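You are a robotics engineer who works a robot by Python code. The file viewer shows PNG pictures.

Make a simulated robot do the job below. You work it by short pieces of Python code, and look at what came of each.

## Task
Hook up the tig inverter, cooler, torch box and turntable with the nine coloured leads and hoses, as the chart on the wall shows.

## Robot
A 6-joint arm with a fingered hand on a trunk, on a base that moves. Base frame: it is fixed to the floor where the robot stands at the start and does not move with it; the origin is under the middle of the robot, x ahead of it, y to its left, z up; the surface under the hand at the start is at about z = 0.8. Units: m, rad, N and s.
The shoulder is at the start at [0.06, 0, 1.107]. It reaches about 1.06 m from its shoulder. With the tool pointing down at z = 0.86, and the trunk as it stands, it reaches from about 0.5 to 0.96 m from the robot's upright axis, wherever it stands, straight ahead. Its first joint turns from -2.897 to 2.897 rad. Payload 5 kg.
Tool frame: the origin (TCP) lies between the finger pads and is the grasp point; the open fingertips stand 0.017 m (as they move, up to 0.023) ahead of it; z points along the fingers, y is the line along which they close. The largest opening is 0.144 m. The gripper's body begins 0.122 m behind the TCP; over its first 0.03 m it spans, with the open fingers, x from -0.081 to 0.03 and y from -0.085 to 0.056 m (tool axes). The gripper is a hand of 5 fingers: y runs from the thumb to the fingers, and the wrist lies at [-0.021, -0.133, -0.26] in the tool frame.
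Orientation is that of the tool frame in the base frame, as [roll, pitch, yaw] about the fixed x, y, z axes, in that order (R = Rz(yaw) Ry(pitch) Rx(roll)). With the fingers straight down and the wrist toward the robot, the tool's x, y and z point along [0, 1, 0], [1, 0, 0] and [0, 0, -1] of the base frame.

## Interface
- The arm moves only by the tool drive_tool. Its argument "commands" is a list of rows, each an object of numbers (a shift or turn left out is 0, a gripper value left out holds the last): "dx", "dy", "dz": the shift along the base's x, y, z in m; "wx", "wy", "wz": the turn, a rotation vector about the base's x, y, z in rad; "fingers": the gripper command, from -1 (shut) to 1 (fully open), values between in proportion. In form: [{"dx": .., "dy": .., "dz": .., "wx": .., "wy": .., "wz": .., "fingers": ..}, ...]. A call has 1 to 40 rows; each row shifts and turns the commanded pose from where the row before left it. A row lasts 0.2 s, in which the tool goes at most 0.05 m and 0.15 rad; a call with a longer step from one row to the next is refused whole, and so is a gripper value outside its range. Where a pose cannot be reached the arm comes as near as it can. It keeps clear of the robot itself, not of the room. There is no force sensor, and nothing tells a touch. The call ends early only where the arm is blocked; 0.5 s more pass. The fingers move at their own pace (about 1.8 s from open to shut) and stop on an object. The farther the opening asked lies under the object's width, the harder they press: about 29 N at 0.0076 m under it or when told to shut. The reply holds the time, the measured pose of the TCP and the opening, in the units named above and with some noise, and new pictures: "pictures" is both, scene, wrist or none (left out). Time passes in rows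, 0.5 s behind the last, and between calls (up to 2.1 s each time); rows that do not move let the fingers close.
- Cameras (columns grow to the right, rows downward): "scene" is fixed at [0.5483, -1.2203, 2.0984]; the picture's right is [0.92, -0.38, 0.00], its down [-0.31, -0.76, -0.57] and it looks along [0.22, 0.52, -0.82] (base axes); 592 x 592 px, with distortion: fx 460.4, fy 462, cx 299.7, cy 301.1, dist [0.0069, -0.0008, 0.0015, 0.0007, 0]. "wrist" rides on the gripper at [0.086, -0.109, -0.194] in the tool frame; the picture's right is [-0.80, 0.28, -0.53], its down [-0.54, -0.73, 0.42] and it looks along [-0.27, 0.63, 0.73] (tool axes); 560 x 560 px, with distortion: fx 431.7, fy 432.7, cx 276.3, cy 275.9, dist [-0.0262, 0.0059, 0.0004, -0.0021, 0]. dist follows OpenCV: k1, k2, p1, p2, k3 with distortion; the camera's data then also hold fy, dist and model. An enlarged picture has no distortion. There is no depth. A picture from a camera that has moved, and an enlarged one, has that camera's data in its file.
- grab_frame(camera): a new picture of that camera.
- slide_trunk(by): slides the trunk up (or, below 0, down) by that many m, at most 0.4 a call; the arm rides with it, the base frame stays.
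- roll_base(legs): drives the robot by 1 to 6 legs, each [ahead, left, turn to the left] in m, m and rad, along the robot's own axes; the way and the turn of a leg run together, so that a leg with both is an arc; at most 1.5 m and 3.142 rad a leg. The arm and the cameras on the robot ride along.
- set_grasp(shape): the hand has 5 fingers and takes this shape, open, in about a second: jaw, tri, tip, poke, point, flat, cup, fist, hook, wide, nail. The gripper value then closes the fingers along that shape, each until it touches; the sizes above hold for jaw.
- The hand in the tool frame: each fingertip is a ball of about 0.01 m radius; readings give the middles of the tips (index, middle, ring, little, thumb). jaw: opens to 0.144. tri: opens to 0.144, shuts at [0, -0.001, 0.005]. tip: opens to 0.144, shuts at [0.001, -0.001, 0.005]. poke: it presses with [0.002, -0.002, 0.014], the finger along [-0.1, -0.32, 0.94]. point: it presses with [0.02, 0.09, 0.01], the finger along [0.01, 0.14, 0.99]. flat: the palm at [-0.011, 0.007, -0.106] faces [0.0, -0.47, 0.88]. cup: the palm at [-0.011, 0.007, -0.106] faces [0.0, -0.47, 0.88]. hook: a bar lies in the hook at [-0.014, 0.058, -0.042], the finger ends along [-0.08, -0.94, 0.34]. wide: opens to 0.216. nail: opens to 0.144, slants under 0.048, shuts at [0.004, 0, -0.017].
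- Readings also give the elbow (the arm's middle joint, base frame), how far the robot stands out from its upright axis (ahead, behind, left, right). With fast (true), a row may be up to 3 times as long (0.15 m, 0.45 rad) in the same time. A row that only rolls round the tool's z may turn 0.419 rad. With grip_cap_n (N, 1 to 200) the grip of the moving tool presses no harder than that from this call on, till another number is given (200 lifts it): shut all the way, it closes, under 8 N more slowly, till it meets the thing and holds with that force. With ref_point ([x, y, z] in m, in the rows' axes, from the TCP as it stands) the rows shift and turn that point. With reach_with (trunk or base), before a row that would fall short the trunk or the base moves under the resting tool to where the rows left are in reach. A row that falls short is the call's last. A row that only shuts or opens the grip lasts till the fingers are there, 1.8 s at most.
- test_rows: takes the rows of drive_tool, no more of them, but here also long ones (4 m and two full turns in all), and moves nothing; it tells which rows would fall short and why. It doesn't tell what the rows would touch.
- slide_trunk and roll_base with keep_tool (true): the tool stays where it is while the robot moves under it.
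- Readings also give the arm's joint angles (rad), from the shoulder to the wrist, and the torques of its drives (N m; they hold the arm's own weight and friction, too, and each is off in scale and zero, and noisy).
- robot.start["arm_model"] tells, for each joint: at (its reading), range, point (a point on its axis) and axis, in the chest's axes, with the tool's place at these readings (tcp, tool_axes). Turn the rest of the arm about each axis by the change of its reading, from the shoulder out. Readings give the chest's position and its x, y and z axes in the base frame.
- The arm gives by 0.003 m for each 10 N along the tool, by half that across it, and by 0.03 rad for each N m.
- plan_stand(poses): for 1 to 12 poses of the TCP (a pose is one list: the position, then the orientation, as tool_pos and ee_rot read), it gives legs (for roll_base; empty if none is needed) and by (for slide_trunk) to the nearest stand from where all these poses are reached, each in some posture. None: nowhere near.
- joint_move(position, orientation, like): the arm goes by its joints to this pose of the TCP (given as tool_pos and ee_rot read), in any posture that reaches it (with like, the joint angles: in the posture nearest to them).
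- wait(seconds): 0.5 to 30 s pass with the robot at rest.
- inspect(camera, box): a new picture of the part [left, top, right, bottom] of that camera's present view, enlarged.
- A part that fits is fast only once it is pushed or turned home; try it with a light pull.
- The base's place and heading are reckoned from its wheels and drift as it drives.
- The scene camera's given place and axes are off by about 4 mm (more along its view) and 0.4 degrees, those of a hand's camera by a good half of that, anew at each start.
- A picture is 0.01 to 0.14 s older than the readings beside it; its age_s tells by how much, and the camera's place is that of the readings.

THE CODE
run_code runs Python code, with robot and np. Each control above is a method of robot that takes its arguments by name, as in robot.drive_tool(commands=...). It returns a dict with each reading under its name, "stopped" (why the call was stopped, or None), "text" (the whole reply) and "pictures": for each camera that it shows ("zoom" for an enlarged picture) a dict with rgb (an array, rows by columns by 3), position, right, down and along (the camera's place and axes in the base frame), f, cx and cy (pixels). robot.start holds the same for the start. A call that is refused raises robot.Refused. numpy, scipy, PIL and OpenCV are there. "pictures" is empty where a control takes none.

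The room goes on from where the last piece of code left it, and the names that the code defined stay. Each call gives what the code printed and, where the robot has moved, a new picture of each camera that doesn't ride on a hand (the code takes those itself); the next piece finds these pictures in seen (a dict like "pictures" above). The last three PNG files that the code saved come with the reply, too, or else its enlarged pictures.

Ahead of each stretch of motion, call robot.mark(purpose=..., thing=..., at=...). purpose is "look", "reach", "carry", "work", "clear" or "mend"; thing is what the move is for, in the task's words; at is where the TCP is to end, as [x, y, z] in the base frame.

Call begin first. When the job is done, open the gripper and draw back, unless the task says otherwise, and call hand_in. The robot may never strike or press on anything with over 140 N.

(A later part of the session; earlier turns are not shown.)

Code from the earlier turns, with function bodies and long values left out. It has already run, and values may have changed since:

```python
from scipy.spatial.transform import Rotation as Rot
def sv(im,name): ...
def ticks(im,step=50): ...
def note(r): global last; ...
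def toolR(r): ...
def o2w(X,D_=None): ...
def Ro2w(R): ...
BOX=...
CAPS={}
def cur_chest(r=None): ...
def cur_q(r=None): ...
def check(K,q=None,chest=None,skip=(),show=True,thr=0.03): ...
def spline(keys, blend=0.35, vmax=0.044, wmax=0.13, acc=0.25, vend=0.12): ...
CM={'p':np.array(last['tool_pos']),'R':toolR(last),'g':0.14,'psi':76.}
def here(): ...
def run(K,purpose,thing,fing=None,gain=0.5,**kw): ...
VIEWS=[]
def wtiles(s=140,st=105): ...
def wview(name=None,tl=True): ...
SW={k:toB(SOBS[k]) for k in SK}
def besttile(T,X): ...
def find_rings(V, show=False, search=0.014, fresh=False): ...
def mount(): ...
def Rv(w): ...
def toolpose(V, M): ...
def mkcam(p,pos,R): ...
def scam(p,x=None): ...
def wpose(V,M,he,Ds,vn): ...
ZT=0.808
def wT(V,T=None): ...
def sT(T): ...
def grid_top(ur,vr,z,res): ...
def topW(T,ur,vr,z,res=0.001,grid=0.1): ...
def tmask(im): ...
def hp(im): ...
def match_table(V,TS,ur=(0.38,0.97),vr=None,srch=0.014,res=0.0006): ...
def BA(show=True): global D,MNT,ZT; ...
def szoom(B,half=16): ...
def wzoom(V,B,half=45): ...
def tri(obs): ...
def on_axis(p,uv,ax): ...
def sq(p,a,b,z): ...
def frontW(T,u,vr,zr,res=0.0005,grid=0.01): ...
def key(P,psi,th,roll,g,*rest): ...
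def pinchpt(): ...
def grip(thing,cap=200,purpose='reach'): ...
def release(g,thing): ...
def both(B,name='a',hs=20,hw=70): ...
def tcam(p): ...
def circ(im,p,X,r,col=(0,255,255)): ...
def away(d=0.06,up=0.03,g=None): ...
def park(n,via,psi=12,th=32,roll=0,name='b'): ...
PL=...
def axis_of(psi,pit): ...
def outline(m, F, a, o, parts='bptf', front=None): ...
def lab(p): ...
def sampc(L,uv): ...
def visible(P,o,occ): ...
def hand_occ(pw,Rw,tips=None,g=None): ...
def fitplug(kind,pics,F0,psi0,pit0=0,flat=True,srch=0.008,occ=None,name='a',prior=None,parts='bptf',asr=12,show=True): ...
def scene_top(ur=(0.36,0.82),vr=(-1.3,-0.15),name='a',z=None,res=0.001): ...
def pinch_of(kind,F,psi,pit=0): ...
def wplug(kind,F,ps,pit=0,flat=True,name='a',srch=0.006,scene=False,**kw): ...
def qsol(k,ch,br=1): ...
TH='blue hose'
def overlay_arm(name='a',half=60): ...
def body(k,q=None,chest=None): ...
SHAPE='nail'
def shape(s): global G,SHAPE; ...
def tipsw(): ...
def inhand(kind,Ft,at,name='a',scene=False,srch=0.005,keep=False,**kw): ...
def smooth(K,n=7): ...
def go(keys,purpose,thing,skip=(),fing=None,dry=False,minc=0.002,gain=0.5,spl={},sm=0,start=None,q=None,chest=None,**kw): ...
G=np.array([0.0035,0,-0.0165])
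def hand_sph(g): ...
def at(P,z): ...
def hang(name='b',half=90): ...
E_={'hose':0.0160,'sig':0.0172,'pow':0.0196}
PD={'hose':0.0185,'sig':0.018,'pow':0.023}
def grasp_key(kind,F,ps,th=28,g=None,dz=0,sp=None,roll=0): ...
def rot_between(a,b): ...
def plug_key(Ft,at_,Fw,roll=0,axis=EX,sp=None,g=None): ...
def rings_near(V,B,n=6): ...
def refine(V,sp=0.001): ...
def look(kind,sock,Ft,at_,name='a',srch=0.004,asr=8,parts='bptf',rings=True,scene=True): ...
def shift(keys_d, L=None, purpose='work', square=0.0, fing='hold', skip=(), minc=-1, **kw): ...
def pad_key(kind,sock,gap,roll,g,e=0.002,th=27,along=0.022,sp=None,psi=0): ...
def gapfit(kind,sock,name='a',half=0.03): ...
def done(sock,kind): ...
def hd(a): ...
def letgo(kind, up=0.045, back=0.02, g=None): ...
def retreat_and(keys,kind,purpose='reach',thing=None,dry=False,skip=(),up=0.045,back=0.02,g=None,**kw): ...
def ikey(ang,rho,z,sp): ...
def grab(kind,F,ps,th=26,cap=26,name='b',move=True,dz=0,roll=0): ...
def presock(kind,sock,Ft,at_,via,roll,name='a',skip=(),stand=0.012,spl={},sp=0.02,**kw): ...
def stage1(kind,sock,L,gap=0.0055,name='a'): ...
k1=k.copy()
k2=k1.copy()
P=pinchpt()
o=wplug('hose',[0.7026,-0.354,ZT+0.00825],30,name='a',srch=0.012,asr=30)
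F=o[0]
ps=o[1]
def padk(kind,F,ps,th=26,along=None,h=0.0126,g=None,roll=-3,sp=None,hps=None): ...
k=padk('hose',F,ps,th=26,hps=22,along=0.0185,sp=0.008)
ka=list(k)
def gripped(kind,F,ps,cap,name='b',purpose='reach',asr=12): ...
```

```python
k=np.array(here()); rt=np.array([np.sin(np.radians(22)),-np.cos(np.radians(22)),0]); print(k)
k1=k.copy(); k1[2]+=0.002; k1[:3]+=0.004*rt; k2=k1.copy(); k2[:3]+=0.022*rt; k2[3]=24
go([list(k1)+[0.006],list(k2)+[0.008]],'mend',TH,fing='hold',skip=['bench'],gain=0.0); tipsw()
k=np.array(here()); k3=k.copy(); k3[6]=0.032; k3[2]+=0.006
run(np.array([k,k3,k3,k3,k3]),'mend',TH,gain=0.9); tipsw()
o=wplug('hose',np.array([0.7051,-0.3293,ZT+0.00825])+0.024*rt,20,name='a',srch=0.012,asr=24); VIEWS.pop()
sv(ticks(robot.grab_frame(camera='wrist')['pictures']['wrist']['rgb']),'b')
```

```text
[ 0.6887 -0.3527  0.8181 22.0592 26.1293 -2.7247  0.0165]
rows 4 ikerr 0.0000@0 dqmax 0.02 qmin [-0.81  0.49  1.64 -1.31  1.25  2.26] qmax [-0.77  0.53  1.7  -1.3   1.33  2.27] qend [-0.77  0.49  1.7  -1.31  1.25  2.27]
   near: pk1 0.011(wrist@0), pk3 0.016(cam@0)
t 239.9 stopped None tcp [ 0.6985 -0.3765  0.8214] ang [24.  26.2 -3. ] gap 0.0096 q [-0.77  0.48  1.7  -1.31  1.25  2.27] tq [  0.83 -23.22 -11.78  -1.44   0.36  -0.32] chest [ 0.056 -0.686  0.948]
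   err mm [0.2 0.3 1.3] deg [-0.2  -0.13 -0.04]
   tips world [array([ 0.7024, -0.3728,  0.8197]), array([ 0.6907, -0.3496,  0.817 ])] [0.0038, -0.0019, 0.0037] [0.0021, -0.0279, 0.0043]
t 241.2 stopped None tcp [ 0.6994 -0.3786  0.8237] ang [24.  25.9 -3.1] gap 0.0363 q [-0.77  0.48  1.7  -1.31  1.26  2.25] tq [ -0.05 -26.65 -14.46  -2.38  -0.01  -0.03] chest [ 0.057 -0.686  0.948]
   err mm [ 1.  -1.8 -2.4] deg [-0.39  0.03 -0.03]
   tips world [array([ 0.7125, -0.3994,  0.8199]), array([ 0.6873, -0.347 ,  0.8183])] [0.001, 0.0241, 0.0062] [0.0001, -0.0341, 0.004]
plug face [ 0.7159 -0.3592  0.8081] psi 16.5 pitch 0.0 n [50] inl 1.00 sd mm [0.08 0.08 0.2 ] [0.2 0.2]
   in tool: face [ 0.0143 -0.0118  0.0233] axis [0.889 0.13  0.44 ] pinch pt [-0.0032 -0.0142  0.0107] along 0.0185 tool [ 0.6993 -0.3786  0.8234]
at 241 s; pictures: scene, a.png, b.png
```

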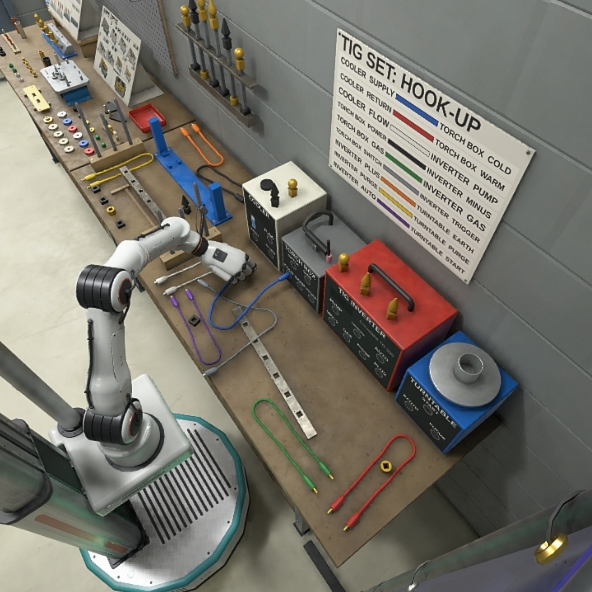

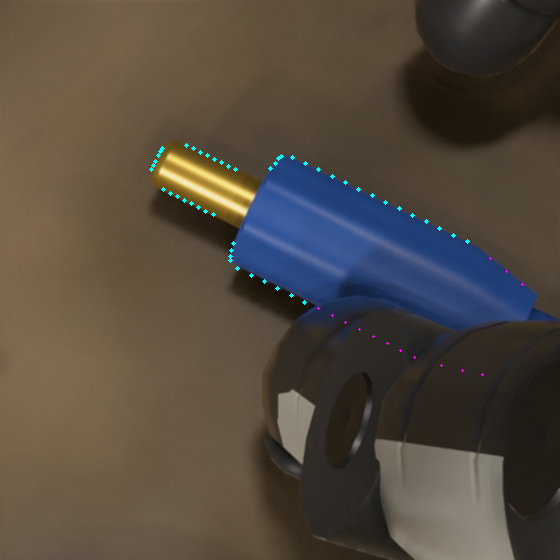

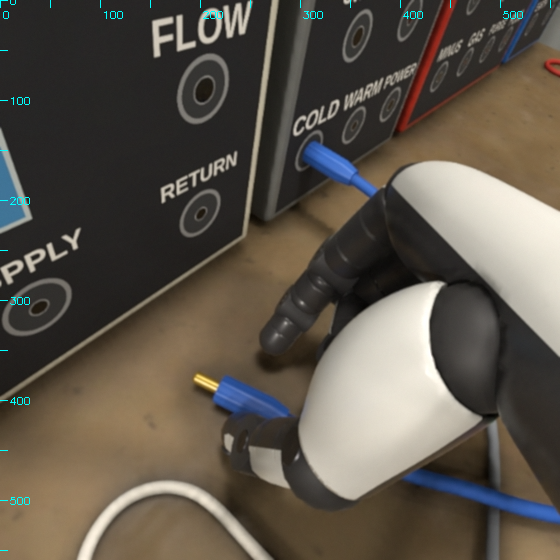

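```python
F=o[0]; ps=o[1]
k=padk('hose',F,ps,th=26,hps=20,along=0.0185,sp=0.005,g=0.028)
ka=list(k); ka[2]+=0.004; ka[7]=0.008
go([ka,k],'mend',TH,skip=['bench'],gain=0.3); tipsw()
Ft,at_=gripped('hose',F,18,11)
```

```text
rows 4 ikerr 0.0000@4 dqmax 0.03 qmin [-0.8   0.48  1.62 -1.31  1.26  2.25] qmax [-0.77  0.54  1.7  -1.31  1.35  2.27] qend [-0.8   0.54  1.62 -1.31  1.35  2.27]
   near: pk1 0.016(wrist@4), pk3 0.024(cam@4)
t 242.5 stopped None tcp [ 0.6939 -0.3638  0.8196] ang [20.2 26.1 -2.8] gap 0.0293 q [-0.79  0.53  1.63 -1.3   1.34  2.26] tq [  0.56 -23.6  -12.31  -1.67  -0.19  -0.29] chest [ 0.056 -0.686  0.948]
   err mm [-1.4  1.4  3.5] deg [ 0.26 -0.01  0.23]
   tips world [array([ 0.704 , -0.386 ,  0.8169]), array([ 0.6879, -0.3396,  0.8153])] [-0.0001, 0.0241, 0.0043] [0.0011, -0.025, 0.004]
t 244.2 stopped None tcp [ 0.6953 -0.3638  0.8173] ang [20.1 26.1 -3.1] gap 0.0131 q [-0.79  0.53  1.63 -1.31  1.34  2.26] tq [  0.15 -24.42 -12.31  -1.74   0.25  -0.2 ] chest [ 0.056 -0.686  0.948]
   tips [0.0018, 0.0145, 0.0056] [0.0021, -0.0173, 0.0043]
   tips world [array([ 0.7042, -0.3762,  0.8138]), array([ 0.6929, -0.3465,  0.8134])] [0.0018, 0.0145, 0.0056] [0.0021, -0.0173, 0.0043]
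plug face [ 0.7155 -0.3561  0.8082] psi 18.3 pitch 0.0 n [47] inl 0.94 sd mm [0.08 0.1  0.2 ] [0.2 0.2]
   in tool: face [ 0.0154 -0.0005  0.0182] axis [0.897 0.032 0.441] pinch pt [-0.0026 -0.0011  0.0054] along 0.0189 tool [ 0.695  -0.3636  0.8178]
at 244 s; pictures: scene, b.png
```

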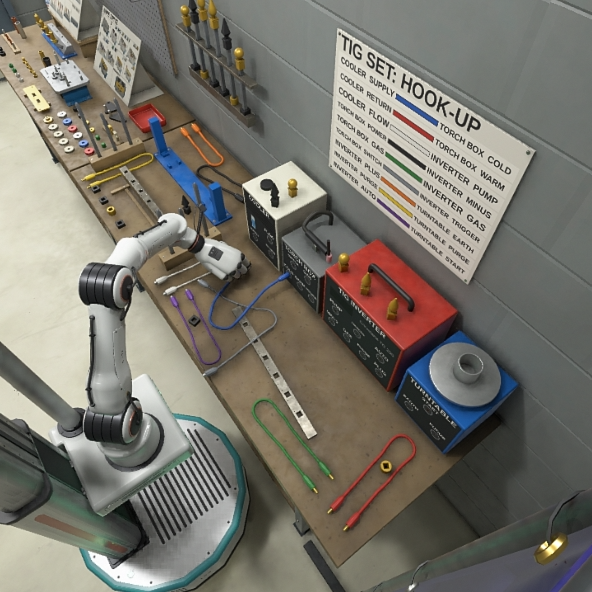

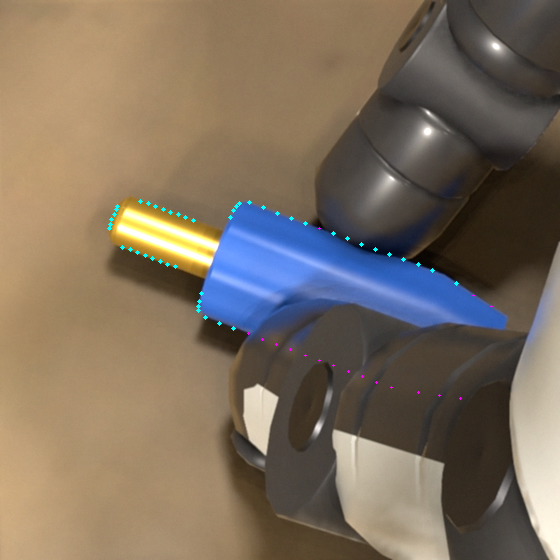

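```python
k=np.array(here()); k1=k.copy(); k1[2]-=0.003
run(np.array([k,k1,k1,k1]),'reach',TH,fing='hold',gain=0); tipsw()
o=inhand('hose',Ft,at_,name='b',asr=6); Ft,at_=o[3],o[4]
for ro in (20,26,30):
    kk=plug_key(Ft,at_,SW['c_supply']-[0.005,0,0],ro); print(ro,np.round(kk[:6],3)); check([np.array(kk[:7])],q=qsol(np.array(kk[:7]),cur_chest()))
```

```text
t 244.9 stopped None tcp [ 0.6942 -0.3631  0.8181] ang [20.2 26.3 -2.8] gap 0.0126 q [-0.8   0.53  1.63 -1.31  1.34  2.27] tq [  1.07 -21.52  -9.99  -0.97   0.13  -0.45] chest [ 0.056 -0.686  0.948]
   err mm [-0.7  1.7  4. ] deg [ 0.22 -0.24  0.13]
   tips world [array([ 0.7028, -0.376 ,  0.8157]), array([ 0.6918, -0.347 ,  0.8146])] [0.0018, 0.015, 0.0044] [0.0017, -0.0161, 0.0039]
plug face [ 0.7151 -0.3561  0.8084] psi 19.0 pitch 0.4 n [42] inl 1.00 sd mm [0.29 0.36 0.78] [0.5 0.9]
   in tool: face [0.0157 0.0001 0.0182] axis [0.899 0.022 0.437] pinch pt [-0.0026 -0.0003  0.0053] along 0.0193 tool [ 0.6941 -0.3632  0.8178]
20 [ 0.758 -0.313  0.868  1.331 26.392 19.995]
rows 0 ikerr 0.0000@0 dqmax 0.00 qmin [-0.69  0.68  1.17 -0.95  1.48  2.19] qmax [-0.69  0.68  1.17 -0.95  1.48  2.19] qend [-0.69  0.68  1.17 -0.95  1.48  2.19]
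   near: pk3 0.014(wrist@0), cooler 0.014(itip@0)
26 [ 0.758 -0.314  0.868  1.391 26.546 25.993]
rows 0 ikerr 0.0000@0 dqmax 0.00 qmin [-0.66  0.62  1.26 -0.83  1.34  2.24] qmax [-0.66  0.62  1.26 -0.83  1.34  2.24] qend [-0.66  0.62  1.26 -0.83  1.34  2.24]
   near: cooler 0.014(itip@0)
30 [ 0.758 -0.315  0.868  1.444 26.658 29.992]
rows 0 ikerr 0.0000@0 dqmax 0.00 qmin [-0.64  0.58  1.31 -0.75  1.25  2.26] qmax [-0.64  0.58  1.31 -0.75  1.25  2.26] qend [-0.64  0.58  1.31 -0.75  1.25  2.26]
   near: cooler 0.014(itip@0)
at 245 s; pictures: scene, b.png
```

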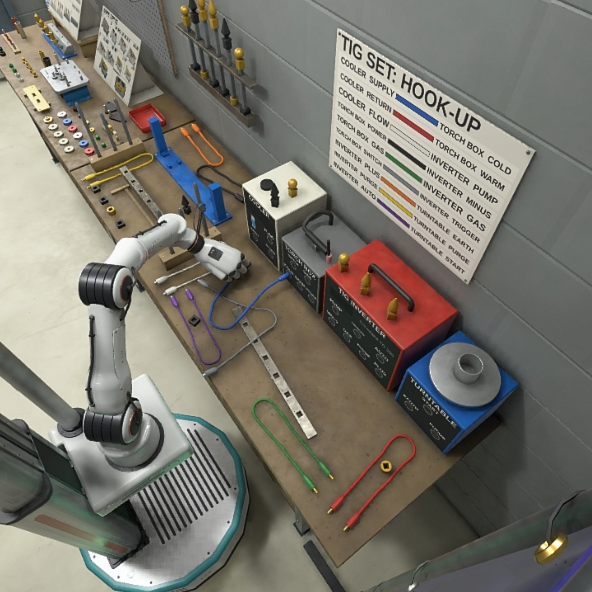

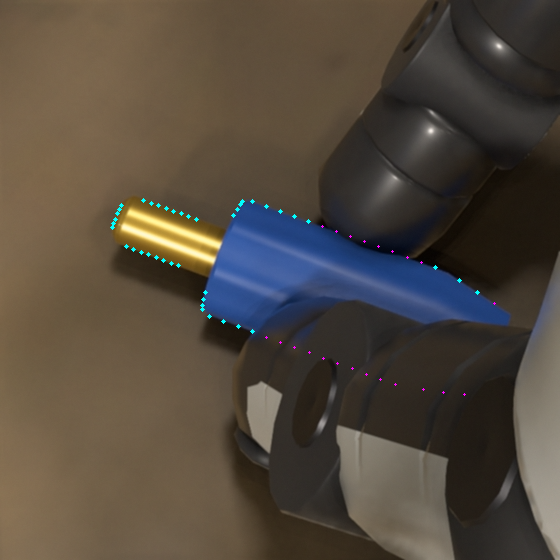

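```python
pw=o2w(last['tool_pos']); Rw=Ro2w(toolR(last))
for t in last['fingertips']: print(t,(pw+Rw@np.array(t)).round(4))
n,S=hand_sph(0.0165); 
for a,s in zip(n,S): print(a,s.round(3),(pw+Rw@s[:3]).round(3), round((pw+Rw@s[:3])[2]-s[3]-ZT,4))
V,a,b=both(pinchpt()-[0.03,0.01,0],'a',hs=22,hw=130); VIEWS.pop()
```

```text
[0.0018, 0.015, 0.0044] [ 0.7028 -0.376   0.8157]
[-0.0118, -0.005, -0.0746] [ 0.6505 -0.3706  0.8794]
[-0.0356, -0.0088, -0.0861] [ 0.6244 -0.3762  0.879 ]
[-0.051, -0.0099, -0.0939] [ 0.6078 -0.3811  0.8791]
[0.0017, -0.0161, 0.0039] [ 0.6918 -0.347   0.8146]
itip [0.    0.018 0.005 0.01 ] [ 0.703 -0.38   0.815] 0.0043
iDIP [ 0.001  0.028 -0.018  0.011] [ 0.697 -0.391  0.836] 0.0251
iPIP [ 0.003  0.044 -0.053  0.012] [ 0.689 -0.41   0.869] 0.0572
iPP [ 0.006  0.048 -0.085  0.013] [ 0.679 -0.416  0.899] 0.0863
iMCP [ 0.01   0.05  -0.115  0.017] [ 0.67  -0.42   0.928] 0.111
ttip [ 0.    -0.018  0.004  0.01 ] [ 0.69  -0.346  0.814] 0.0034
tIP [ 0.    -0.026 -0.024  0.012] [ 0.675 -0.341  0.838] 0.0264
tPP [ 0.    -0.034 -0.048  0.013] [ 0.662 -0.336  0.859] 0.0465
tMCP [ 0.    -0.04  -0.072  0.016] [ 0.649 -0.333  0.881] 0.0647
tbase [ 0.006 -0.048 -0.11   0.026] [ 0.635 -0.328  0.917] 0.091
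mPIP [-0.015  0.052 -0.036  0.012] [ 0.684 -0.421  0.846] 0.0343
rPIP [-0.038  0.04  -0.043  0.012] [ 0.658 -0.418  0.842] 0.0298
lPIP [-0.06   0.027 -0.057  0.012] [ 0.629 -0.415  0.844] 0.032
mDIP [-0.014  0.018 -0.045  0.011] [ 0.669 -0.39   0.853] 0.0422
rDIP [-0.037  0.008 -0.055  0.011] [ 0.642 -0.389  0.851] 0.0404
lDIP [-0.056  0.002 -0.066  0.011] [ 0.62  -0.391  0.852] 0.0416
mtip [-0.013 -0.005 -0.06   0.011] [ 0.655 -0.37   0.866] 0.0547
rtip [-0.036 -0.011 -0.072  0.011] [ 0.629 -0.373  0.866] 0.0552
ltip [-0.052 -0.012 -0.081  0.011] [ 0.612 -0.378  0.867] 0.0561
mPP [-0.015  0.052 -0.075  0.013] [ 0.667 -0.425  0.881] 0.0682
rPP [-0.039  0.042 -0.08   0.013] [ 0.642 -0.424  0.874] 0.0616
lPP [-0.062  0.028 -0.085  0.013] [ 0.616 -0.419  0.868] 0.0552
p1 [ 0.002  0.025 -0.135  0.03 ] [ 0.646 -0.401  0.941] 0.1112
p2 [-0.052  0.02  -0.125  0.03 ] [ 0.604 -0.413  0.908] 0.078
p3 [ 0.    -0.045 -0.15   0.032] [ 0.614 -0.338  0.95 ] 0.1183
p4 [-0.05  -0.04  -0.15   0.032] [ 0.574 -0.359  0.928] 0.0964
cuff [-0.021 -0.082 -0.192  0.042] [ 0.566 -0.315  0.977] 0.1348
cuff2 [-0.021 -0.108 -0.227  0.045] [ 0.542 -0.294  1.007] 0.1618
wrist [-0.021 -0.133 -0.26   0.056] [ 0.519 -0.274  1.035] 0.1791
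cam [ 0.09  -0.117 -0.204  0.02 ] [ 0.641 -0.247  1.035] 0.215
at 245 s; pictures: a.png
```

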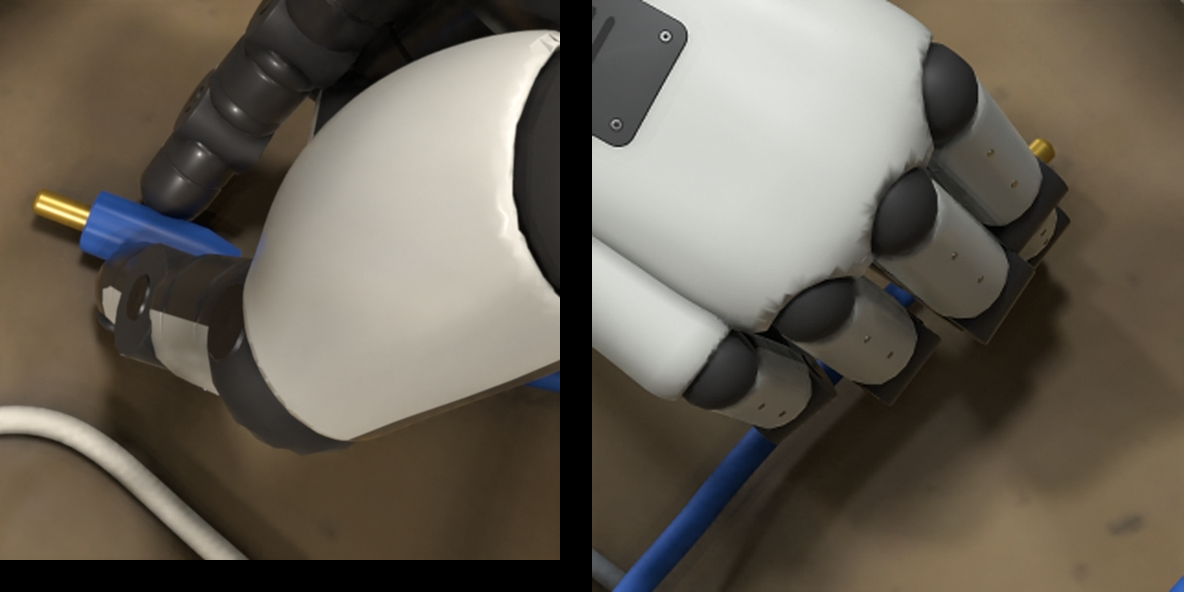

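```python
SOCK='c_supply'; RO=24
k=np.array(here()); k1=k.copy(); k1[2]+=0.02
kk=np.array(plug_key(Ft,at_,SW[SOCK]-[0.0157+0.03,0.012,0.008],RO)[:7]); kk[3]+=5
L=presock('hose',SOCK,Ft,at_,[list(k1)+[0.03],list(kk)+[0.03]],RO,stand=0.009,spl=dict(acc=0.35,vend=0.15),srch=0.005)
```

```text
seat pose: rows 0 ikerr 0.0000@0 dqmax 0.00 qmin [-0.67  0.64  1.23 -0.87  1.39  2.23] qmax [-0.67  0.64  1.23 -0.87  1.39  2.23] qend [-0.67  0.64  1.23 -0.87  1.39  2.23]
   near: cooler 0.014(itip@0)
rows 9 ikerr 0.0000@0 dqmax 0.08 qmin [-0.8   0.5   1.31 -1.31  1.26  2.21] qmax [-0.69  0.59  1.63 -0.85  1.37  2.27] qend [-0.69  0.59  1.31 -0.87  1.37  2.27]
   near: pk1 0.016(wrist@0), pk3 0.024(cam@0)
t 247.3 stopped None tcp [ 0.7378 -0.3123  0.8652] ang [ 1.2 26.3 23.8] gap 0.0 q [-0.69  0.59  1.31 -0.87  1.37  2.26] tq [  0.63 -29.82 -16.14  -1.74  -0.6   -0.13] chest [ 0.057 -0.686  0.948]
   err mm [-0.3  1.4 -2.8] deg [-0.23  0.2  -0.08]
   tips world [array([ 0.7425, -0.3173,  0.8573]), array([ 0.7398, -0.304 ,  0.8655])] [0.0018, 0.0078, 0.0067] [0.0006, -0.0077, 0.0037]
   rings ['c_supply', 'c_return', 'c_flow'] shift [-0.8 -1.   1.1] res 0.2
plug face [ 0.7608 -0.307   0.8555] psi 5.5 pitch 0.1 n [6, 16] inl 1.00 sd mm [0.12 0.58 0.77] [1.7 2.6]
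   tip-socket mm [-8.6  4.  -3.9] face gap 24.2 | in tool [ 0.0164 -0.0015  0.022 ] [ 0.881 -0.069  0.468] e 8.2 along 21.8 | tool-cmd [-1.5 -0.9 -0.4]
at 247 s; pictures: scene, a.png
```

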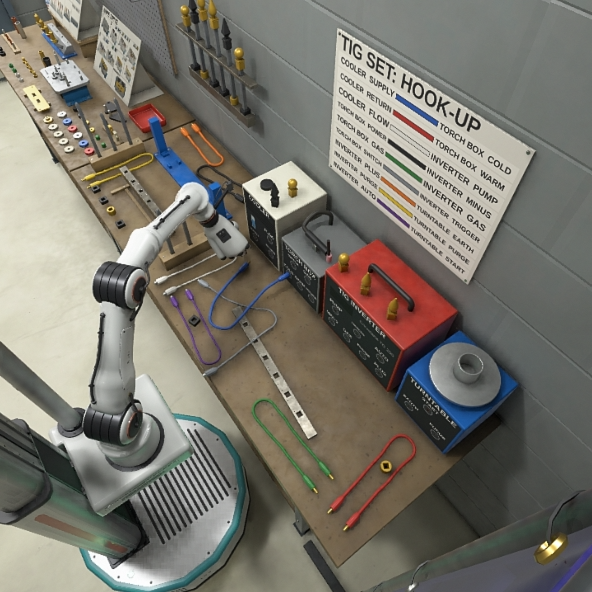

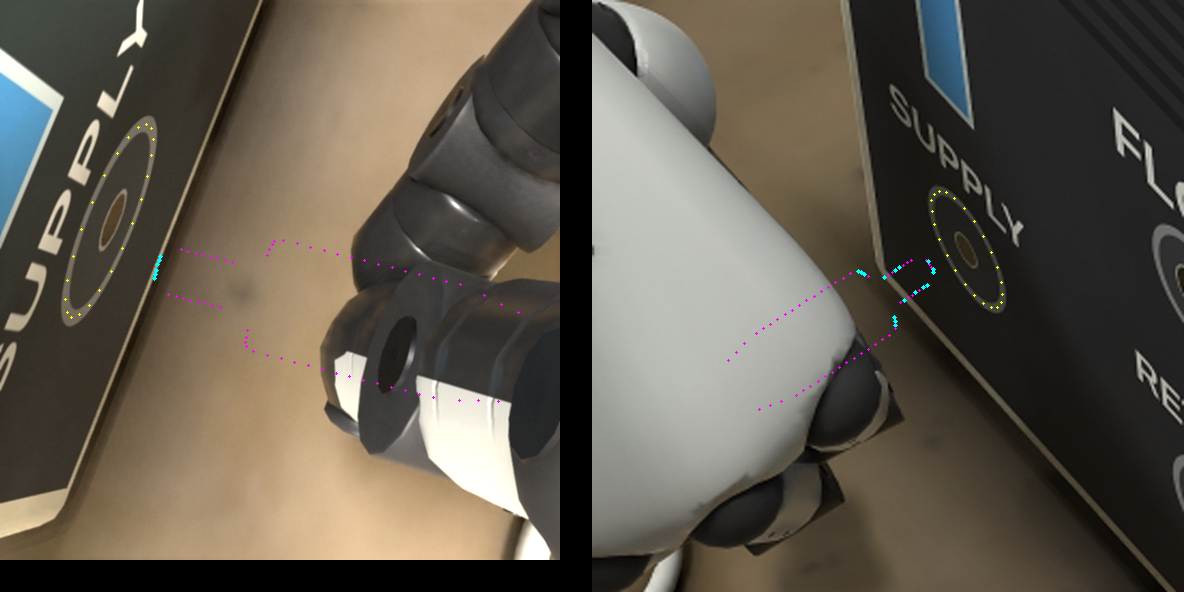

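```python
V,a,b=both([0.70,-0.355,0.808],'a',hs=22,hw=130); VIEWS.pop()
sv(ticks(V['w']['rgb']),'b')
```

```text
at 247 s; pictures: a.png, b.png
```

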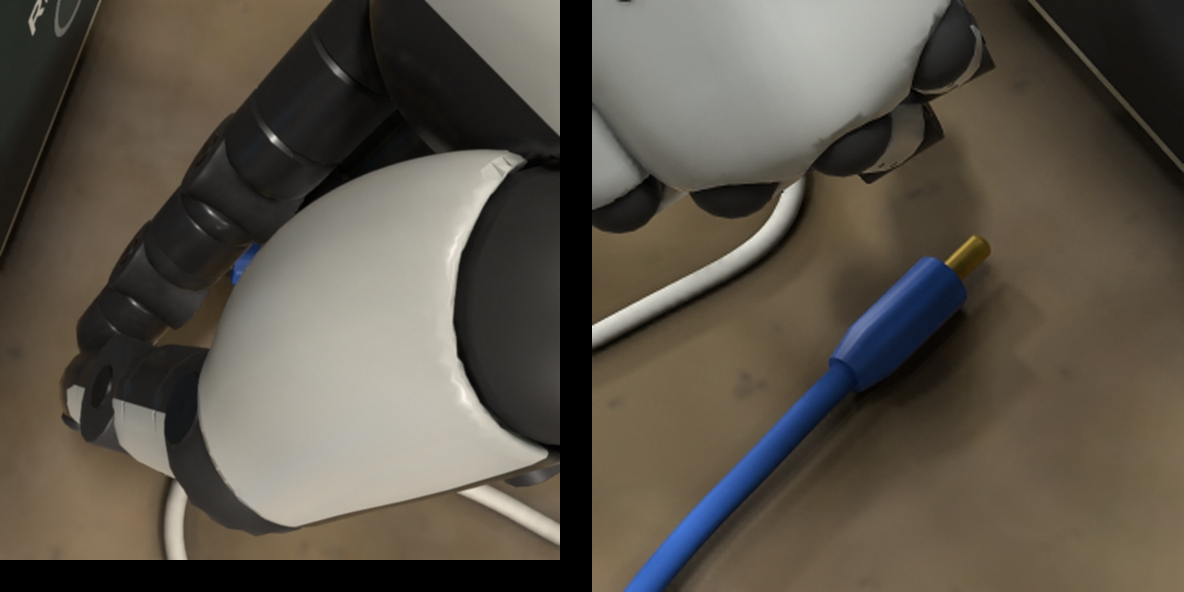

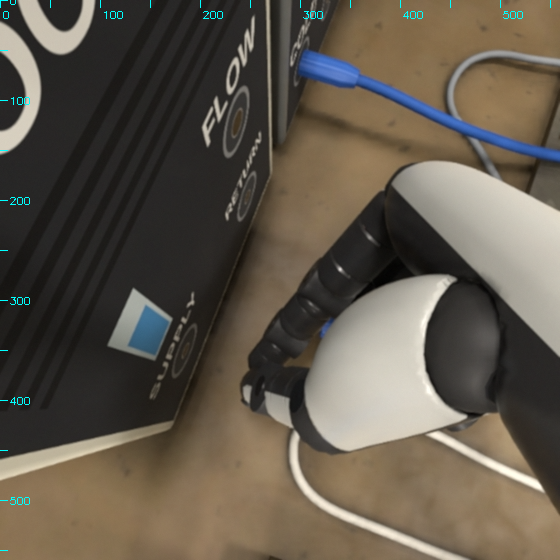

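```python
F,ps,_=fitplug('hose',[b],np.array([0.716,-0.356,ZT+0.00825]),12,srch=0.01,asr=15,name='a')
SH0,G0=SHAPE,G.copy(); SHAPE='nail'; G=np.array([0.0035,0,-0.0165])
for th in (10,15,18):
    for hps in (ps,ps+8,ps+15):
        P=F-0.02*hd(ps); P[2]=ZT+0.016; k=np.array(key(P,hps,th,0,0.028)); print('th',th,'hps %.0f'%hps); 
        Q,E,bb=check([k],show=False); print('   ',E.round(4),Q[0].round(2),', '.join('%s %.3f(%s)'%(n,x[0],x[1]) for n,x in sorted(bb.items(),key=lambda x:x[1][0]) if x[0]<0.03))
for th in (10,15,18):
    for ro in (20,26,30,35):
        up=Rot.from_euler('x',ro,degrees=True).as_matrix()@[0,0,1]
        k=np.array(key(SW['c_supply']-[0.026,0,0]+0.008*up,0,th,ro,0.0165)); print('th',th,'ro',ro)
        Q,E,bb=check([k],show=False); print('   ',E.round(4),Q[0].round(2),', '.join('%s %.3f(%s)'%(n,x[0],x[1]) for n,x in sorted(bb.items(),key=lambda x:x[1][0]) if x[0]<0.03))
SHAPE,G=SH0,G0
```

```text
plug face [ 0.7146 -0.3581  0.8082] psi 17.1 pitch 0.0 n [64] inl 1.00 sd mm [0.1  0.16 0.2 ] [0.2 0.2]
th 10 hps 17
    [0.] [-0.74  0.69  1.33 -1.15  1.6   1.82] pk2 -0.000(wrist), bench 0.010(iDIP), pk3 0.017(wrist)
th 10 hps 25
    [0.] [-0.73  0.63  1.43 -1.13  1.46  1.8 ] bench 0.010(iDIP), pk2 0.014(wrist), pk3 0.028(cam)
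th 10 hps 32
    [0.] [-0.73  0.58  1.51 -1.13  1.34  1.78] bench 0.010(iDIP), pk3 0.019(cam), pk2 0.029(wrist)
th 15 hps 17
    [0.] [-0.75  0.65  1.42 -1.16  1.5   1.97] pk2 0.004(wrist), bench 0.010(iDIP), pk1 0.025(wrist)
th 15 hps 25
    [0.] [-0.74  0.59  1.52 -1.16  1.36  1.95] bench 0.010(iDIP), pk2 0.023(wrist), pk3 0.025(cam)
th 15 hps 32
    [0.] [-0.73  0.54  1.59 -1.15  1.23  1.93] bench 0.010(iDIP), pk3 0.024(cam)
th 18 hps 17
    [0.] [-0.76  0.62  1.47 -1.18  1.45  2.06] pk2 0.008(wrist), bench 0.010(iDIP), pk1 0.021(wrist), pk3 0.030(cam)
th 18 hps 25
    [0.] [-0.75  0.56  1.57 -1.18  1.3   2.04] bench 0.010(iDIP), pk3 0.026(cam), pk2 0.029(wrist)
th 18 hps 32
    [0.] [-0.73  0.52  1.64 -1.18  1.18  2.02] bench 0.010(iDIP), pk3 0.029(cam)
th 10 ro 20
    [0.] [-0.63  0.89  0.79 -0.92  1.86  1.72] cooler 0.005(cam), cap 0.010(cam), pk3 0.022(wrist)
th 10 ro 26
    [0.] [-0.6   0.81  0.91 -0.76  1.7   1.78] cap -0.005(cam), cooler 0.007(cam)
th 10 ro 30
    [0.] [-0.57  0.77  0.99 -0.66  1.6   1.8 ] cap -0.005(cam), cooler 0.008(cam)
th 10 ro 35
    [0.] [-0.54  0.72  1.07 -0.54  1.49  1.82] cap -0.005(cam), cooler 0.007(cam)
th 15 ro 20
    [0.] [-0.65  0.82  0.92 -0.9   1.72  1.88] cooler 0.008(cam), pk3 0.011(wrist), cap 0.021(cam)
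th 15 ro 26
    [0.] [-0.62  0.76  1.03 -0.76  1.57  1.93] cooler 0.011(cam), cap 0.013(cam)
th 15 ro 30
    [0.] [-0.59  0.72  1.09 -0.67  1.48  1.95] cooler 0.011(cam), cap 0.013(cam)
th 15 ro 35
    [0.] [-0.56  0.67  1.17 -0.56  1.37  1.96] cooler 0.010(cam), cap 0.012(cam)
th 18 ro 20
    [0.] [-0.66  0.79  0.98 -0.91  1.65  1.97] pk3 0.007(wrist), cooler 0.010(cam), cap 0.029(cam)
th 18 ro 26
    [0.] [-0.63  0.73  1.08 -0.77  1.5   2.02] cooler 0.012(cam), cap 0.023(cam)
th 18 ro 30
    [0.] [-0.61  0.69  1.15 -0.68  1.41  2.04] cooler 0.013(cam), cap 0.023(cam)
th 18 ro 35
    [0.] [-0.58  0.65  1.22 -0.57  1.3   2.05] cooler 0.011(cam), cap 0.023(cam)
at 247 s; pictures: a.png
```

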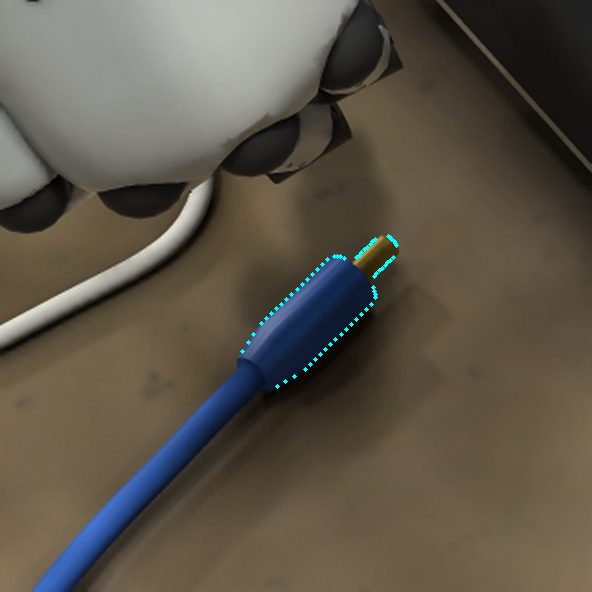

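```python
shape('nail')
def nailk(kind,F,ps,th=15,along=None,dz=0,g=None,roll=0,sp=None,hps=None):
    along=PD[kind] if along is None else along
    P=np.array(F)-along*hd(ps); P[2]=F[2]-PL[kind]['rb']+E_[kind]+dz
    return key(P,ps if hps is None else hps,th,roll,g or 2*PL[kind]['rb']+0.011,sp)
k=nailk('hose',F,ps,th=15,hps=23,dz=0.022,along=0.019)
h=here(); h[6]=0.0275
km=list((np.array(h)+np.array(k[:7]))/2); km[2]=max(km[2],h[2]-0.005); km[3]+=4
K=spline([h,km,k],vmax=0.02,wmax=0.08); check(K); run(K,'mend',TH); tipsw()
o=wplug('hose',F,ps,name='a',srch=0.004); VIEWS.pop()
```

```text
t 248.2 stopped None tcp [ 0.7379 -0.3123  0.8651] ang [ 1.2 26.3 23.9] gap 0.136 q [-0.69  0.59  1.31 -0.87  1.37  2.27] tq [  0.13 -29.99 -15.88  -1.67  -0.64  -0.12] chest [ 0.057 -0.686  0.948]
rows 11 ikerr 0.0000@0 dqmax 0.06 qmin [-0.74  0.56  1.31 -1.16  1.37  1.91] qmax [-0.69  0.59  1.47 -0.87  1.44  2.27] qend [-0.74  0.58  1.47 -1.16  1.44  1.91]
   near: pk2 0.022(wrist@11), pk3 0.027(cam@11)
t 250.8 stopped None tcp [ 0.6981 -0.3635  0.8205] ang [22.8 15.1  0.3] gap 0.0286 q [-0.74  0.57  1.48 -1.16  1.43  1.92] tq [ -0.38 -28.97 -14.93  -2.3   -0.17  -0.02] chest [ 0.057 -0.686  0.948]
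   err mm [ 0.1 -0.5  0.4] deg [ 0.28 -0.02 -0.16]
   tips world [array([ 0.7062, -0.3868,  0.8369]), array([ 0.6864, -0.3399,  0.8397])] [0.0028, 0.0245, -0.0163] [0.0034, -0.0264, -0.0188]
plug face [ 0.7161 -0.3567  0.8083] psi 17.3 pitch -0.0 n [54] inl 1.00 sd mm [0.06 0.1  0.19] [0.1 0.2]
   in tool: face [0.0151 0.0014 0.0169] axis [0.961 0.098 0.261] pinch pt [-0.0078 -0.0006  0.0291] along 0.0208 tool [ 0.698  -0.3628  0.8206]
at 251 s; pictures: scene, a.png
```

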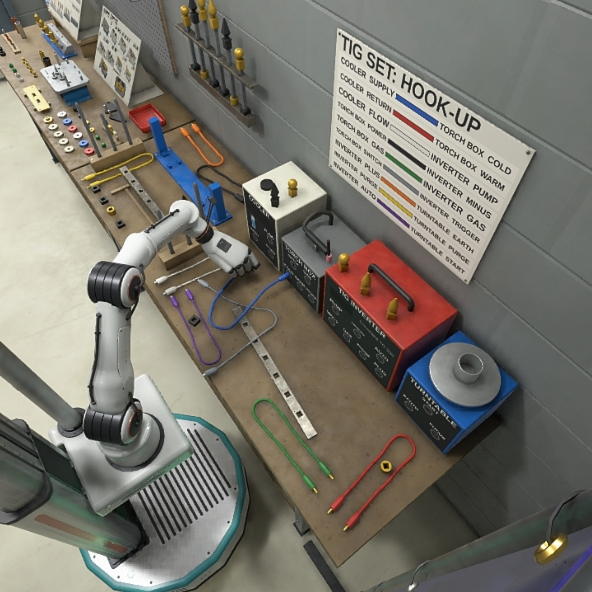

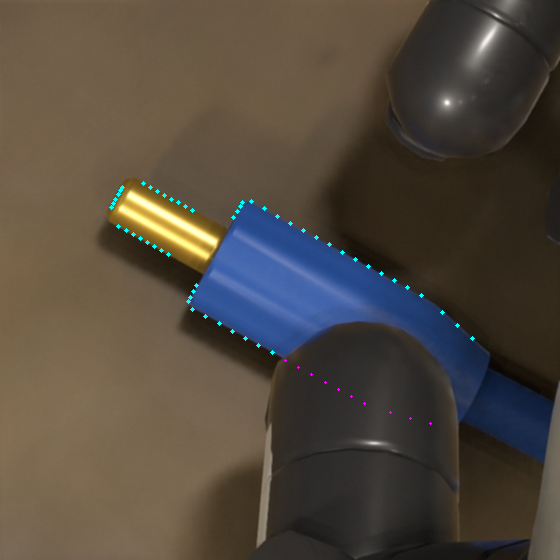

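```python
F,ps=o[0],o[1]
go([nailk('hose',F,ps,th=15,hps=21,along=0.019,dz=-0.0008,sp=0.008)],'mend',TH,skip=['bench'],gain=0.2); tipsw()
Ft,at_=gripped('hose',F,19,22)
```

```text
rows 3 ikerr 0.0000@0 dqmax 0.02 qmin [-0.75  0.58  1.45 -1.16  1.43  1.91] qmax [-0.74  0.63  1.47 -1.16  1.43  1.96] qend [-0.75  0.63  1.45 -1.16  1.43  1.96]
   near: pk2 0.010(wrist@3), pk3 0.027(cam@0), pk1 0.028(wrist@3)
t 251.8 stopped None tcp [ 0.699  -0.362   0.7978] ang [20.8 15.   0.1] gap 0.0286 q [-0.74  0.62  1.46 -1.16  1.43  1.96] tq [  0.39 -29.32 -15.12  -2.16  -0.18  -0.06] chest [ 0.057 -0.686  0.948]
   err mm [-0.5 -0.2  0.4] deg [ 0.09  0.02 -0.21]
   tips world [array([ 0.7063, -0.3855,  0.8142]), array([ 0.6882, -0.3379,  0.8169])] [0.0028, 0.0245, -0.0163] [0.0034, -0.0264, -0.0188]
t 253.1 stopped None tcp [ 0.6991 -0.362   0.7981] ang [20.9 15.1  0.1] gap 0.01 q [-0.74  0.62  1.46 -1.15  1.43  1.96] tq [ -0.09 -29.21 -14.81  -2.23  -0.11   0.09] chest [ 0.057 -0.686  0.948]
   tips [0.0046, 0.0125, -0.0157] [0.0031, -0.0185, -0.0183]
   tips world [array([ 0.7039, -0.3736,  0.8144]), array([ 0.6909, -0.3454,  0.8166])] [0.0046, 0.0125, -0.0157] [0.0031, -0.0185, -0.0183]
plug face [ 0.7153 -0.3532  0.8084] psi 24.3 pitch -0.0 n [49] inl 0.96 sd mm [0.05 0.1  0.19] [0.2 0.2]
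   in tool: face [ 0.0205 -0.0029 -0.0057] axis [ 0.964 -0.059  0.259] pinch pt [-0.0019 -0.0017  0.0066] along 0.0201 tool [ 0.6992 -0.3624  0.7975]
at 253 s; pictures: scene, b.png
```

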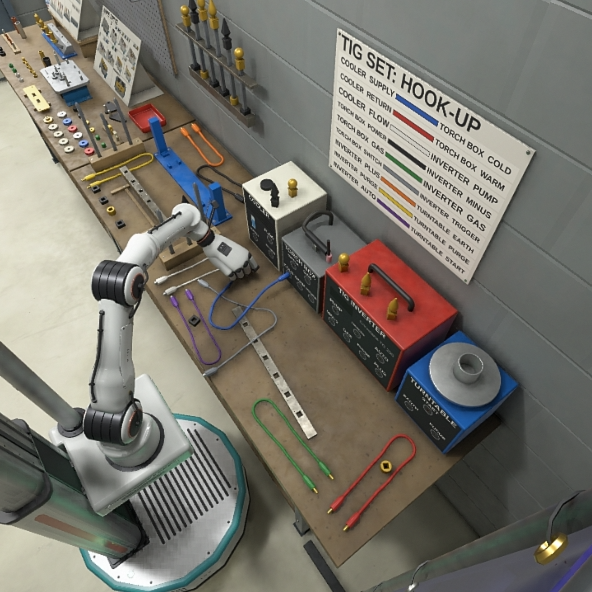

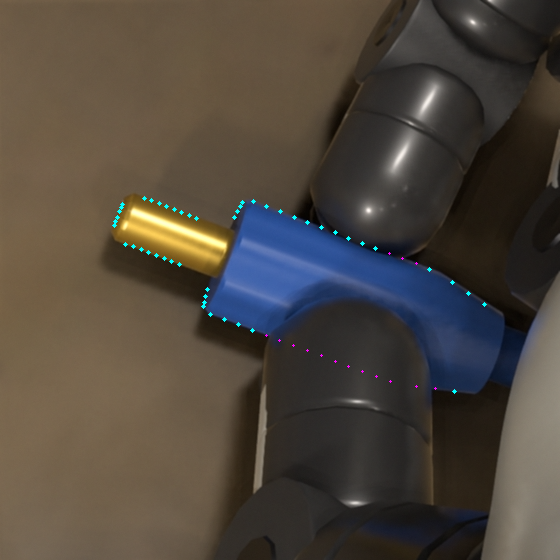

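```python
o=inhand('hose',Ft,at_,name=None,asr=4); F,ps=np.array([0.7153,-0.3532,ZT+0.00825]),24
k=np.array(here()); k1=k.copy(); k1[6]=0.024
k2=np.array(nailk('hose',F,23,th=15,hps=21,along=0.0195,dz=-0.0045,roll=-3,g=0.024)[:7]); k2[:2]+=-0.0012*np.array([-np.sin(0.37),np.cos(0.37)])
run(np.array([k,k1,k1,(k1+k2)/2,k2,k2]),'mend',TH,gain=0); tipsw()
```

```text
plug face [ 0.7141 -0.3528  0.811 ] psi 21.2 pitch 0.1 n [53] inl 0.92 sd mm [0.21 0.4  0.84] [0.9 1.8]
   in tool: face [ 0.0202 -0.0033 -0.0073] axis [ 0.966 -0.006  0.258] pinch pt [-0.0014 -0.0032  0.0053] along 0.0193 tool [ 0.6988 -0.3621  0.7987]
t 256.3 stopped None tcp [ 0.6996 -0.3617  0.7952] ang [20.8 15.  -2.6] gap 0.0249 q [-0.76  0.65  1.44 -1.21  1.48  1.96] tq [  0.37 -27.78 -13.26  -2.05  -0.08  -0.15] chest [ 0.057 -0.686  0.948]
   err mm [-0.1  0.5  1.6] deg [ 0.35  0.1  -0.19]
   tips world [array([ 0.7069, -0.382 ,  0.812 ]), array([ 0.6898, -0.339 ,  0.8117])] [0.0037, 0.0223, -0.0154] [0.0035, -0.0239, -0.0173]
at 256 s; pictures: scene, 853_zoom.png
```

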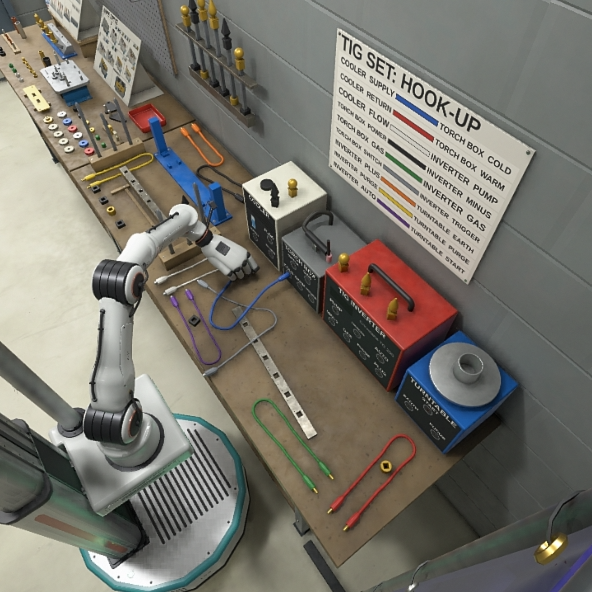

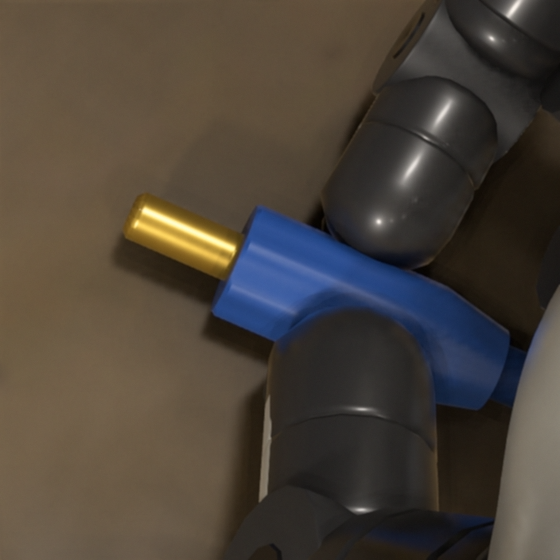

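```python
Ft,at_=gripped('hose',F,21,22)
o=inhand('hose',Ft,at_,name='a',asr=4,scene=False)
```

```text
t 257.8 stopped None tcp [ 0.7006 -0.3616  0.7942] ang [20.8 14.9 -2.7] gap 0.0098 q [-0.76  0.65  1.44 -1.21  1.48  1.96] tq [  1.1  -28.88 -13.38  -2.3    0.07  -0.1 ] chest [ 0.057 -0.686  0.948]
   tips [0.0052, 0.013, -0.0158] [0.0035, -0.0178, -0.018]
   tips world [array([ 0.7058, -0.3727,  0.8114]), array([ 0.6928, -0.3446,  0.8116])] [0.0052, 0.013, -0.0158] [0.0035, -0.0178, -0.018]
plug face [ 0.7152 -0.3523  0.8083] psi 22.5 pitch -0.0 n [53] inl 1.00 sd mm [0.06 0.12 0.19] [0.2 0.2]
   in tool: face [ 0.0208 -0.0025 -0.009 ] axis [ 0.966 -0.029  0.256] pinch pt [-0.001  -0.0019  0.0036] along 0.0195 tool [ 0.6997 -0.3616  0.7944]
plug face [ 0.7149 -0.3512  0.8102] psi 22.6 pitch 0.1 n [53] inl 0.98 sd mm [0.22 0.44 0.81] [1.  1.6]
   in tool: face [ 0.0214 -0.0035 -0.0108] axis [ 0.967 -0.03   0.253] pinch pt [-0.0006 -0.0029  0.0018] along 0.0196 tool [ 0.6997 -0.3616  0.7944]
at 258 s; pictures: scene, b.png, a.png
```

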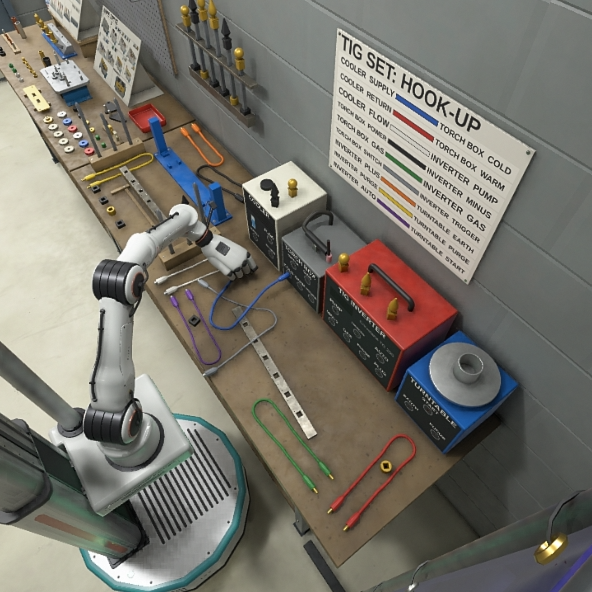

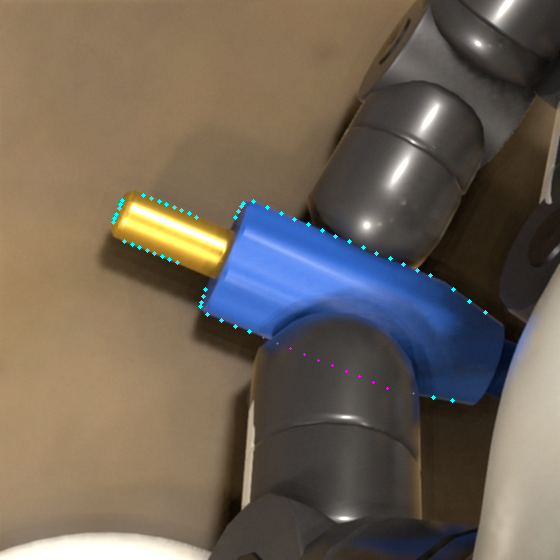

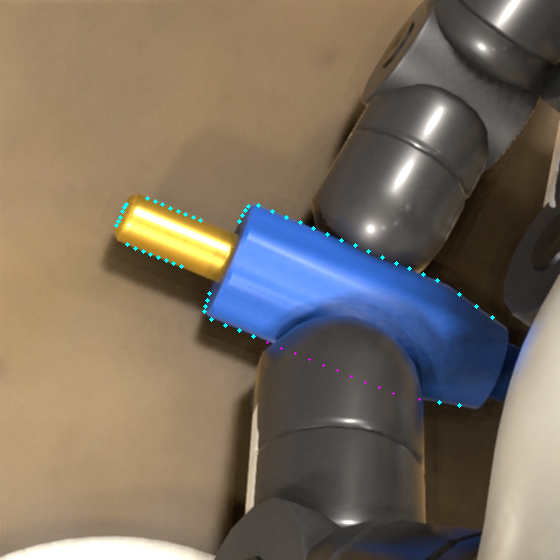

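```python
RO=28
k=np.array(here()); k1=k.copy(); k1[2]+=0.022; k1[3]+=2
kk=np.array(plug_key(Ft,at_,SW[SOCK]-[0.0157+0.028,0.015,0.006],RO-4)[:7]); kk[3]+=6
L=presock('hose',SOCK,Ft,at_,[list(k1)+[0.02],list(kk)+[0.03]],RO,stand=0.010,spl=dict(acc=0.3,vend=0.12),srch=0.005)
```

```text
seat pose: rows 0 ikerr 0.0000@0 dqmax 0.00 qmin [-0.6   0.76  1.02 -0.72  1.56  1.94] qmax [-0.6   0.76  1.02 -0.72  1.56  1.94] qend [-0.6   0.76  1.02 -0.72  1.56  1.94]
   near: cooler 0.005(cam@0), cap 0.005(cam@0)
rows 11 ikerr 0.0000@0 dqmax 0.07 qmin [-0.76  0.62  1.12 -1.22  1.47  1.88] qmax [-0.62  0.7   1.45 -0.71  1.51  1.99] qend [-0.62  0.7   1.12 -0.71  1.51  1.99]
   near: pk2 -0.001(wrist@0), cooler 0.006(cam@10), pk1 0.016(wrist@0), pk3 0.017(cam@1), cap 0.026(cam@11)
Traceback (most recent call last):
  File "code108", line 4, in <module>
    L=presock('hose',SOCK,Ft,at_,[list(k1)+[0.02],list(kk)+[0.03]],RO,stand=0.010,spl=dict(acc=0.3,vend=0.12),srch=0.005)
  File "code85", line 10, in presock
    go(via+[plug_key(Ft,at_,SW[sock]-[m['Lp']+stand,0,0],roll,sp=sp)],'carry',TH,fing='hold',skip=['bench']+list(skip),spl=spl); tipsw()
    ~~^^^^^^^^^^^^^^^^^^^^^^^^^^^^^^^^^^^^^^^^^^^^^^^^^^^^^^^^^^^^^^^^^^^^^^^^^^^^^^^^^^^^^^^^^^^^^^^^^^^^^^^^^^^^^^^^^^^^^^^^^
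  File "code61", line 18, in go
    if E.max()>0.001 or bad: raise RuntimeError('check failed %s'%bad)
                             ^^^^^^^^^^^^^^^^^^^^^^^^^^^^^^^^^^^^^^^^^
RuntimeError: check failed ['pk2']
at 258 s; pictures: none, as the robot has not moved
```

```python
a=szoom([0.58,-0.2,1.0],45); im=ticks(a['rgb'])
for n in ('pk1','pk2','pk3'):
    b_=BOX[n]; circ(im,a,[(b_[0]+b_[1])/2,(b_[2]+b_[3])/2,b_[5]],0.003,(255,0,0))
k=here(); P,Rr,names=body(k,cur_q(),cur_chest())
for n in ('wrist','cuff2','cam'): circ(im,a,P[names.index(n)],Rr[names.index(n)])
sv(im,'a')
```

```text
at 258 s; pictures: a.png
```

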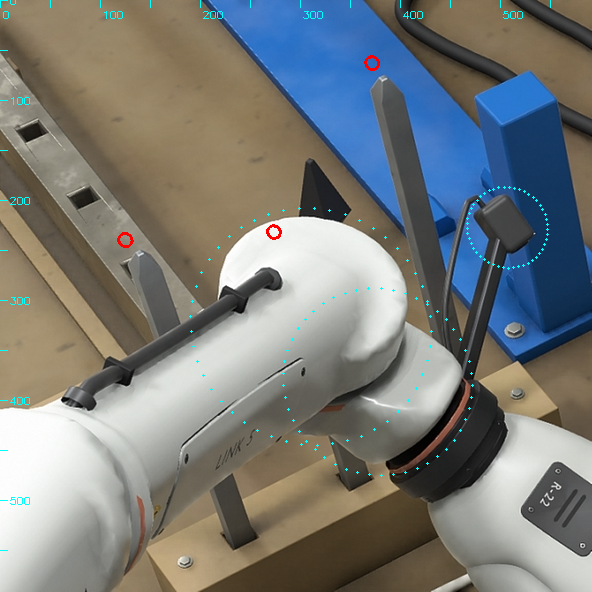

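```python
def presock(kind,sock,Ft,at_,via,roll,name='a',skip=(),stand=0.010,spl={},sp=0.02,minc=0.002,sm=0,**kw):
    m=PL[kind]; print('  seat pose:',end=' '); check([np.array(plug_key(Ft,at_,SW[sock]-[0.005,0,0],roll)[:7])],q=qsol(np.array(plug_key(Ft,at_,SW[sock],roll)[:7]),cur_chest()))
    go(via+[plug_key(Ft,at_,SW[sock]-[m['Lp']+stand,0,0],roll,sp=sp)],'carry',TH,fing='hold',skip=['bench']+list(skip),spl=spl,minc=minc,sm=sm); tipsw()
    return look(kind,sock,Ft,at_,asr=12,name=name,**kw)
k1[5]+=5; k1[3]+=2
L=presock('hose',SOCK,Ft,at_,[list(k1)+[0.02],list(kk)+[0.03]],RO,stand=0.010,spl=dict(acc=0.3,vend=0.12),srch=0.005,minc=-0.0015)
```

```text
seat pose: rows 0 ikerr 0.0000@0 dqmax 0.00 qmin [-0.6   0.76  1.02 -0.72  1.56  1.94] qmax [-0.6   0.76  1.02 -0.72  1.56  1.94] qend [-0.6   0.76  1.02 -0.72  1.56  1.94]
   near: cooler 0.005(cam@0), cap 0.005(cam@0)
rows 11 ikerr 0.0000@0 dqmax 0.07 qmin [-0.76  0.58  1.12 -1.21  1.38  1.87] qmax [-0.62  0.7   1.48 -0.71  1.51  1.99] qend [-0.62  0.7   1.12 -0.71  1.51  1.99]
   near: pk2 -0.001(wrist@0), cooler 0.006(cam@10), pk1 0.016(wrist@0), pk3 0.019(cam@0), cap 0.026(cam@11)
t 260.5 stopped None tcp [ 0.7419 -0.3044  0.8455] ang [-1.8 13.9 27.9] gap 0.0082 q [-0.62  0.7   1.13 -0.7   1.52  1.98] tq [  0.31 -32.05 -16.13  -1.    -0.47   0.01] chest [ 0.058 -0.685  0.948]
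   err mm [ 0.6  0.3 -0.7] deg [-0.07  0.03  0.09]
   tips world [array([ 0.7416, -0.3235,  0.8543]), array([ 0.7392, -0.2972,  0.8699])] [0.0043, 0.0128, -0.0162] [0.0015, -0.0177, -0.0184]
plug face [ 0.7585 -0.3083  0.8563] psi 2.5 pitch -1.3 n [53, 0] inl 0.94 sd mm [0.1  0.03 0.99] [0.1 1.9]
   tip-socket mm [-10.8   1.9  -3.5] face gap 26.5 | in tool [ 0.02   -0.0024 -0.0072] [ 0.955 -0.056  0.292] e 5.0 along 19.4 | tool-cmd [-0.7  0.2 -1. ]
at 260 s; pictures: scene, a.png
```

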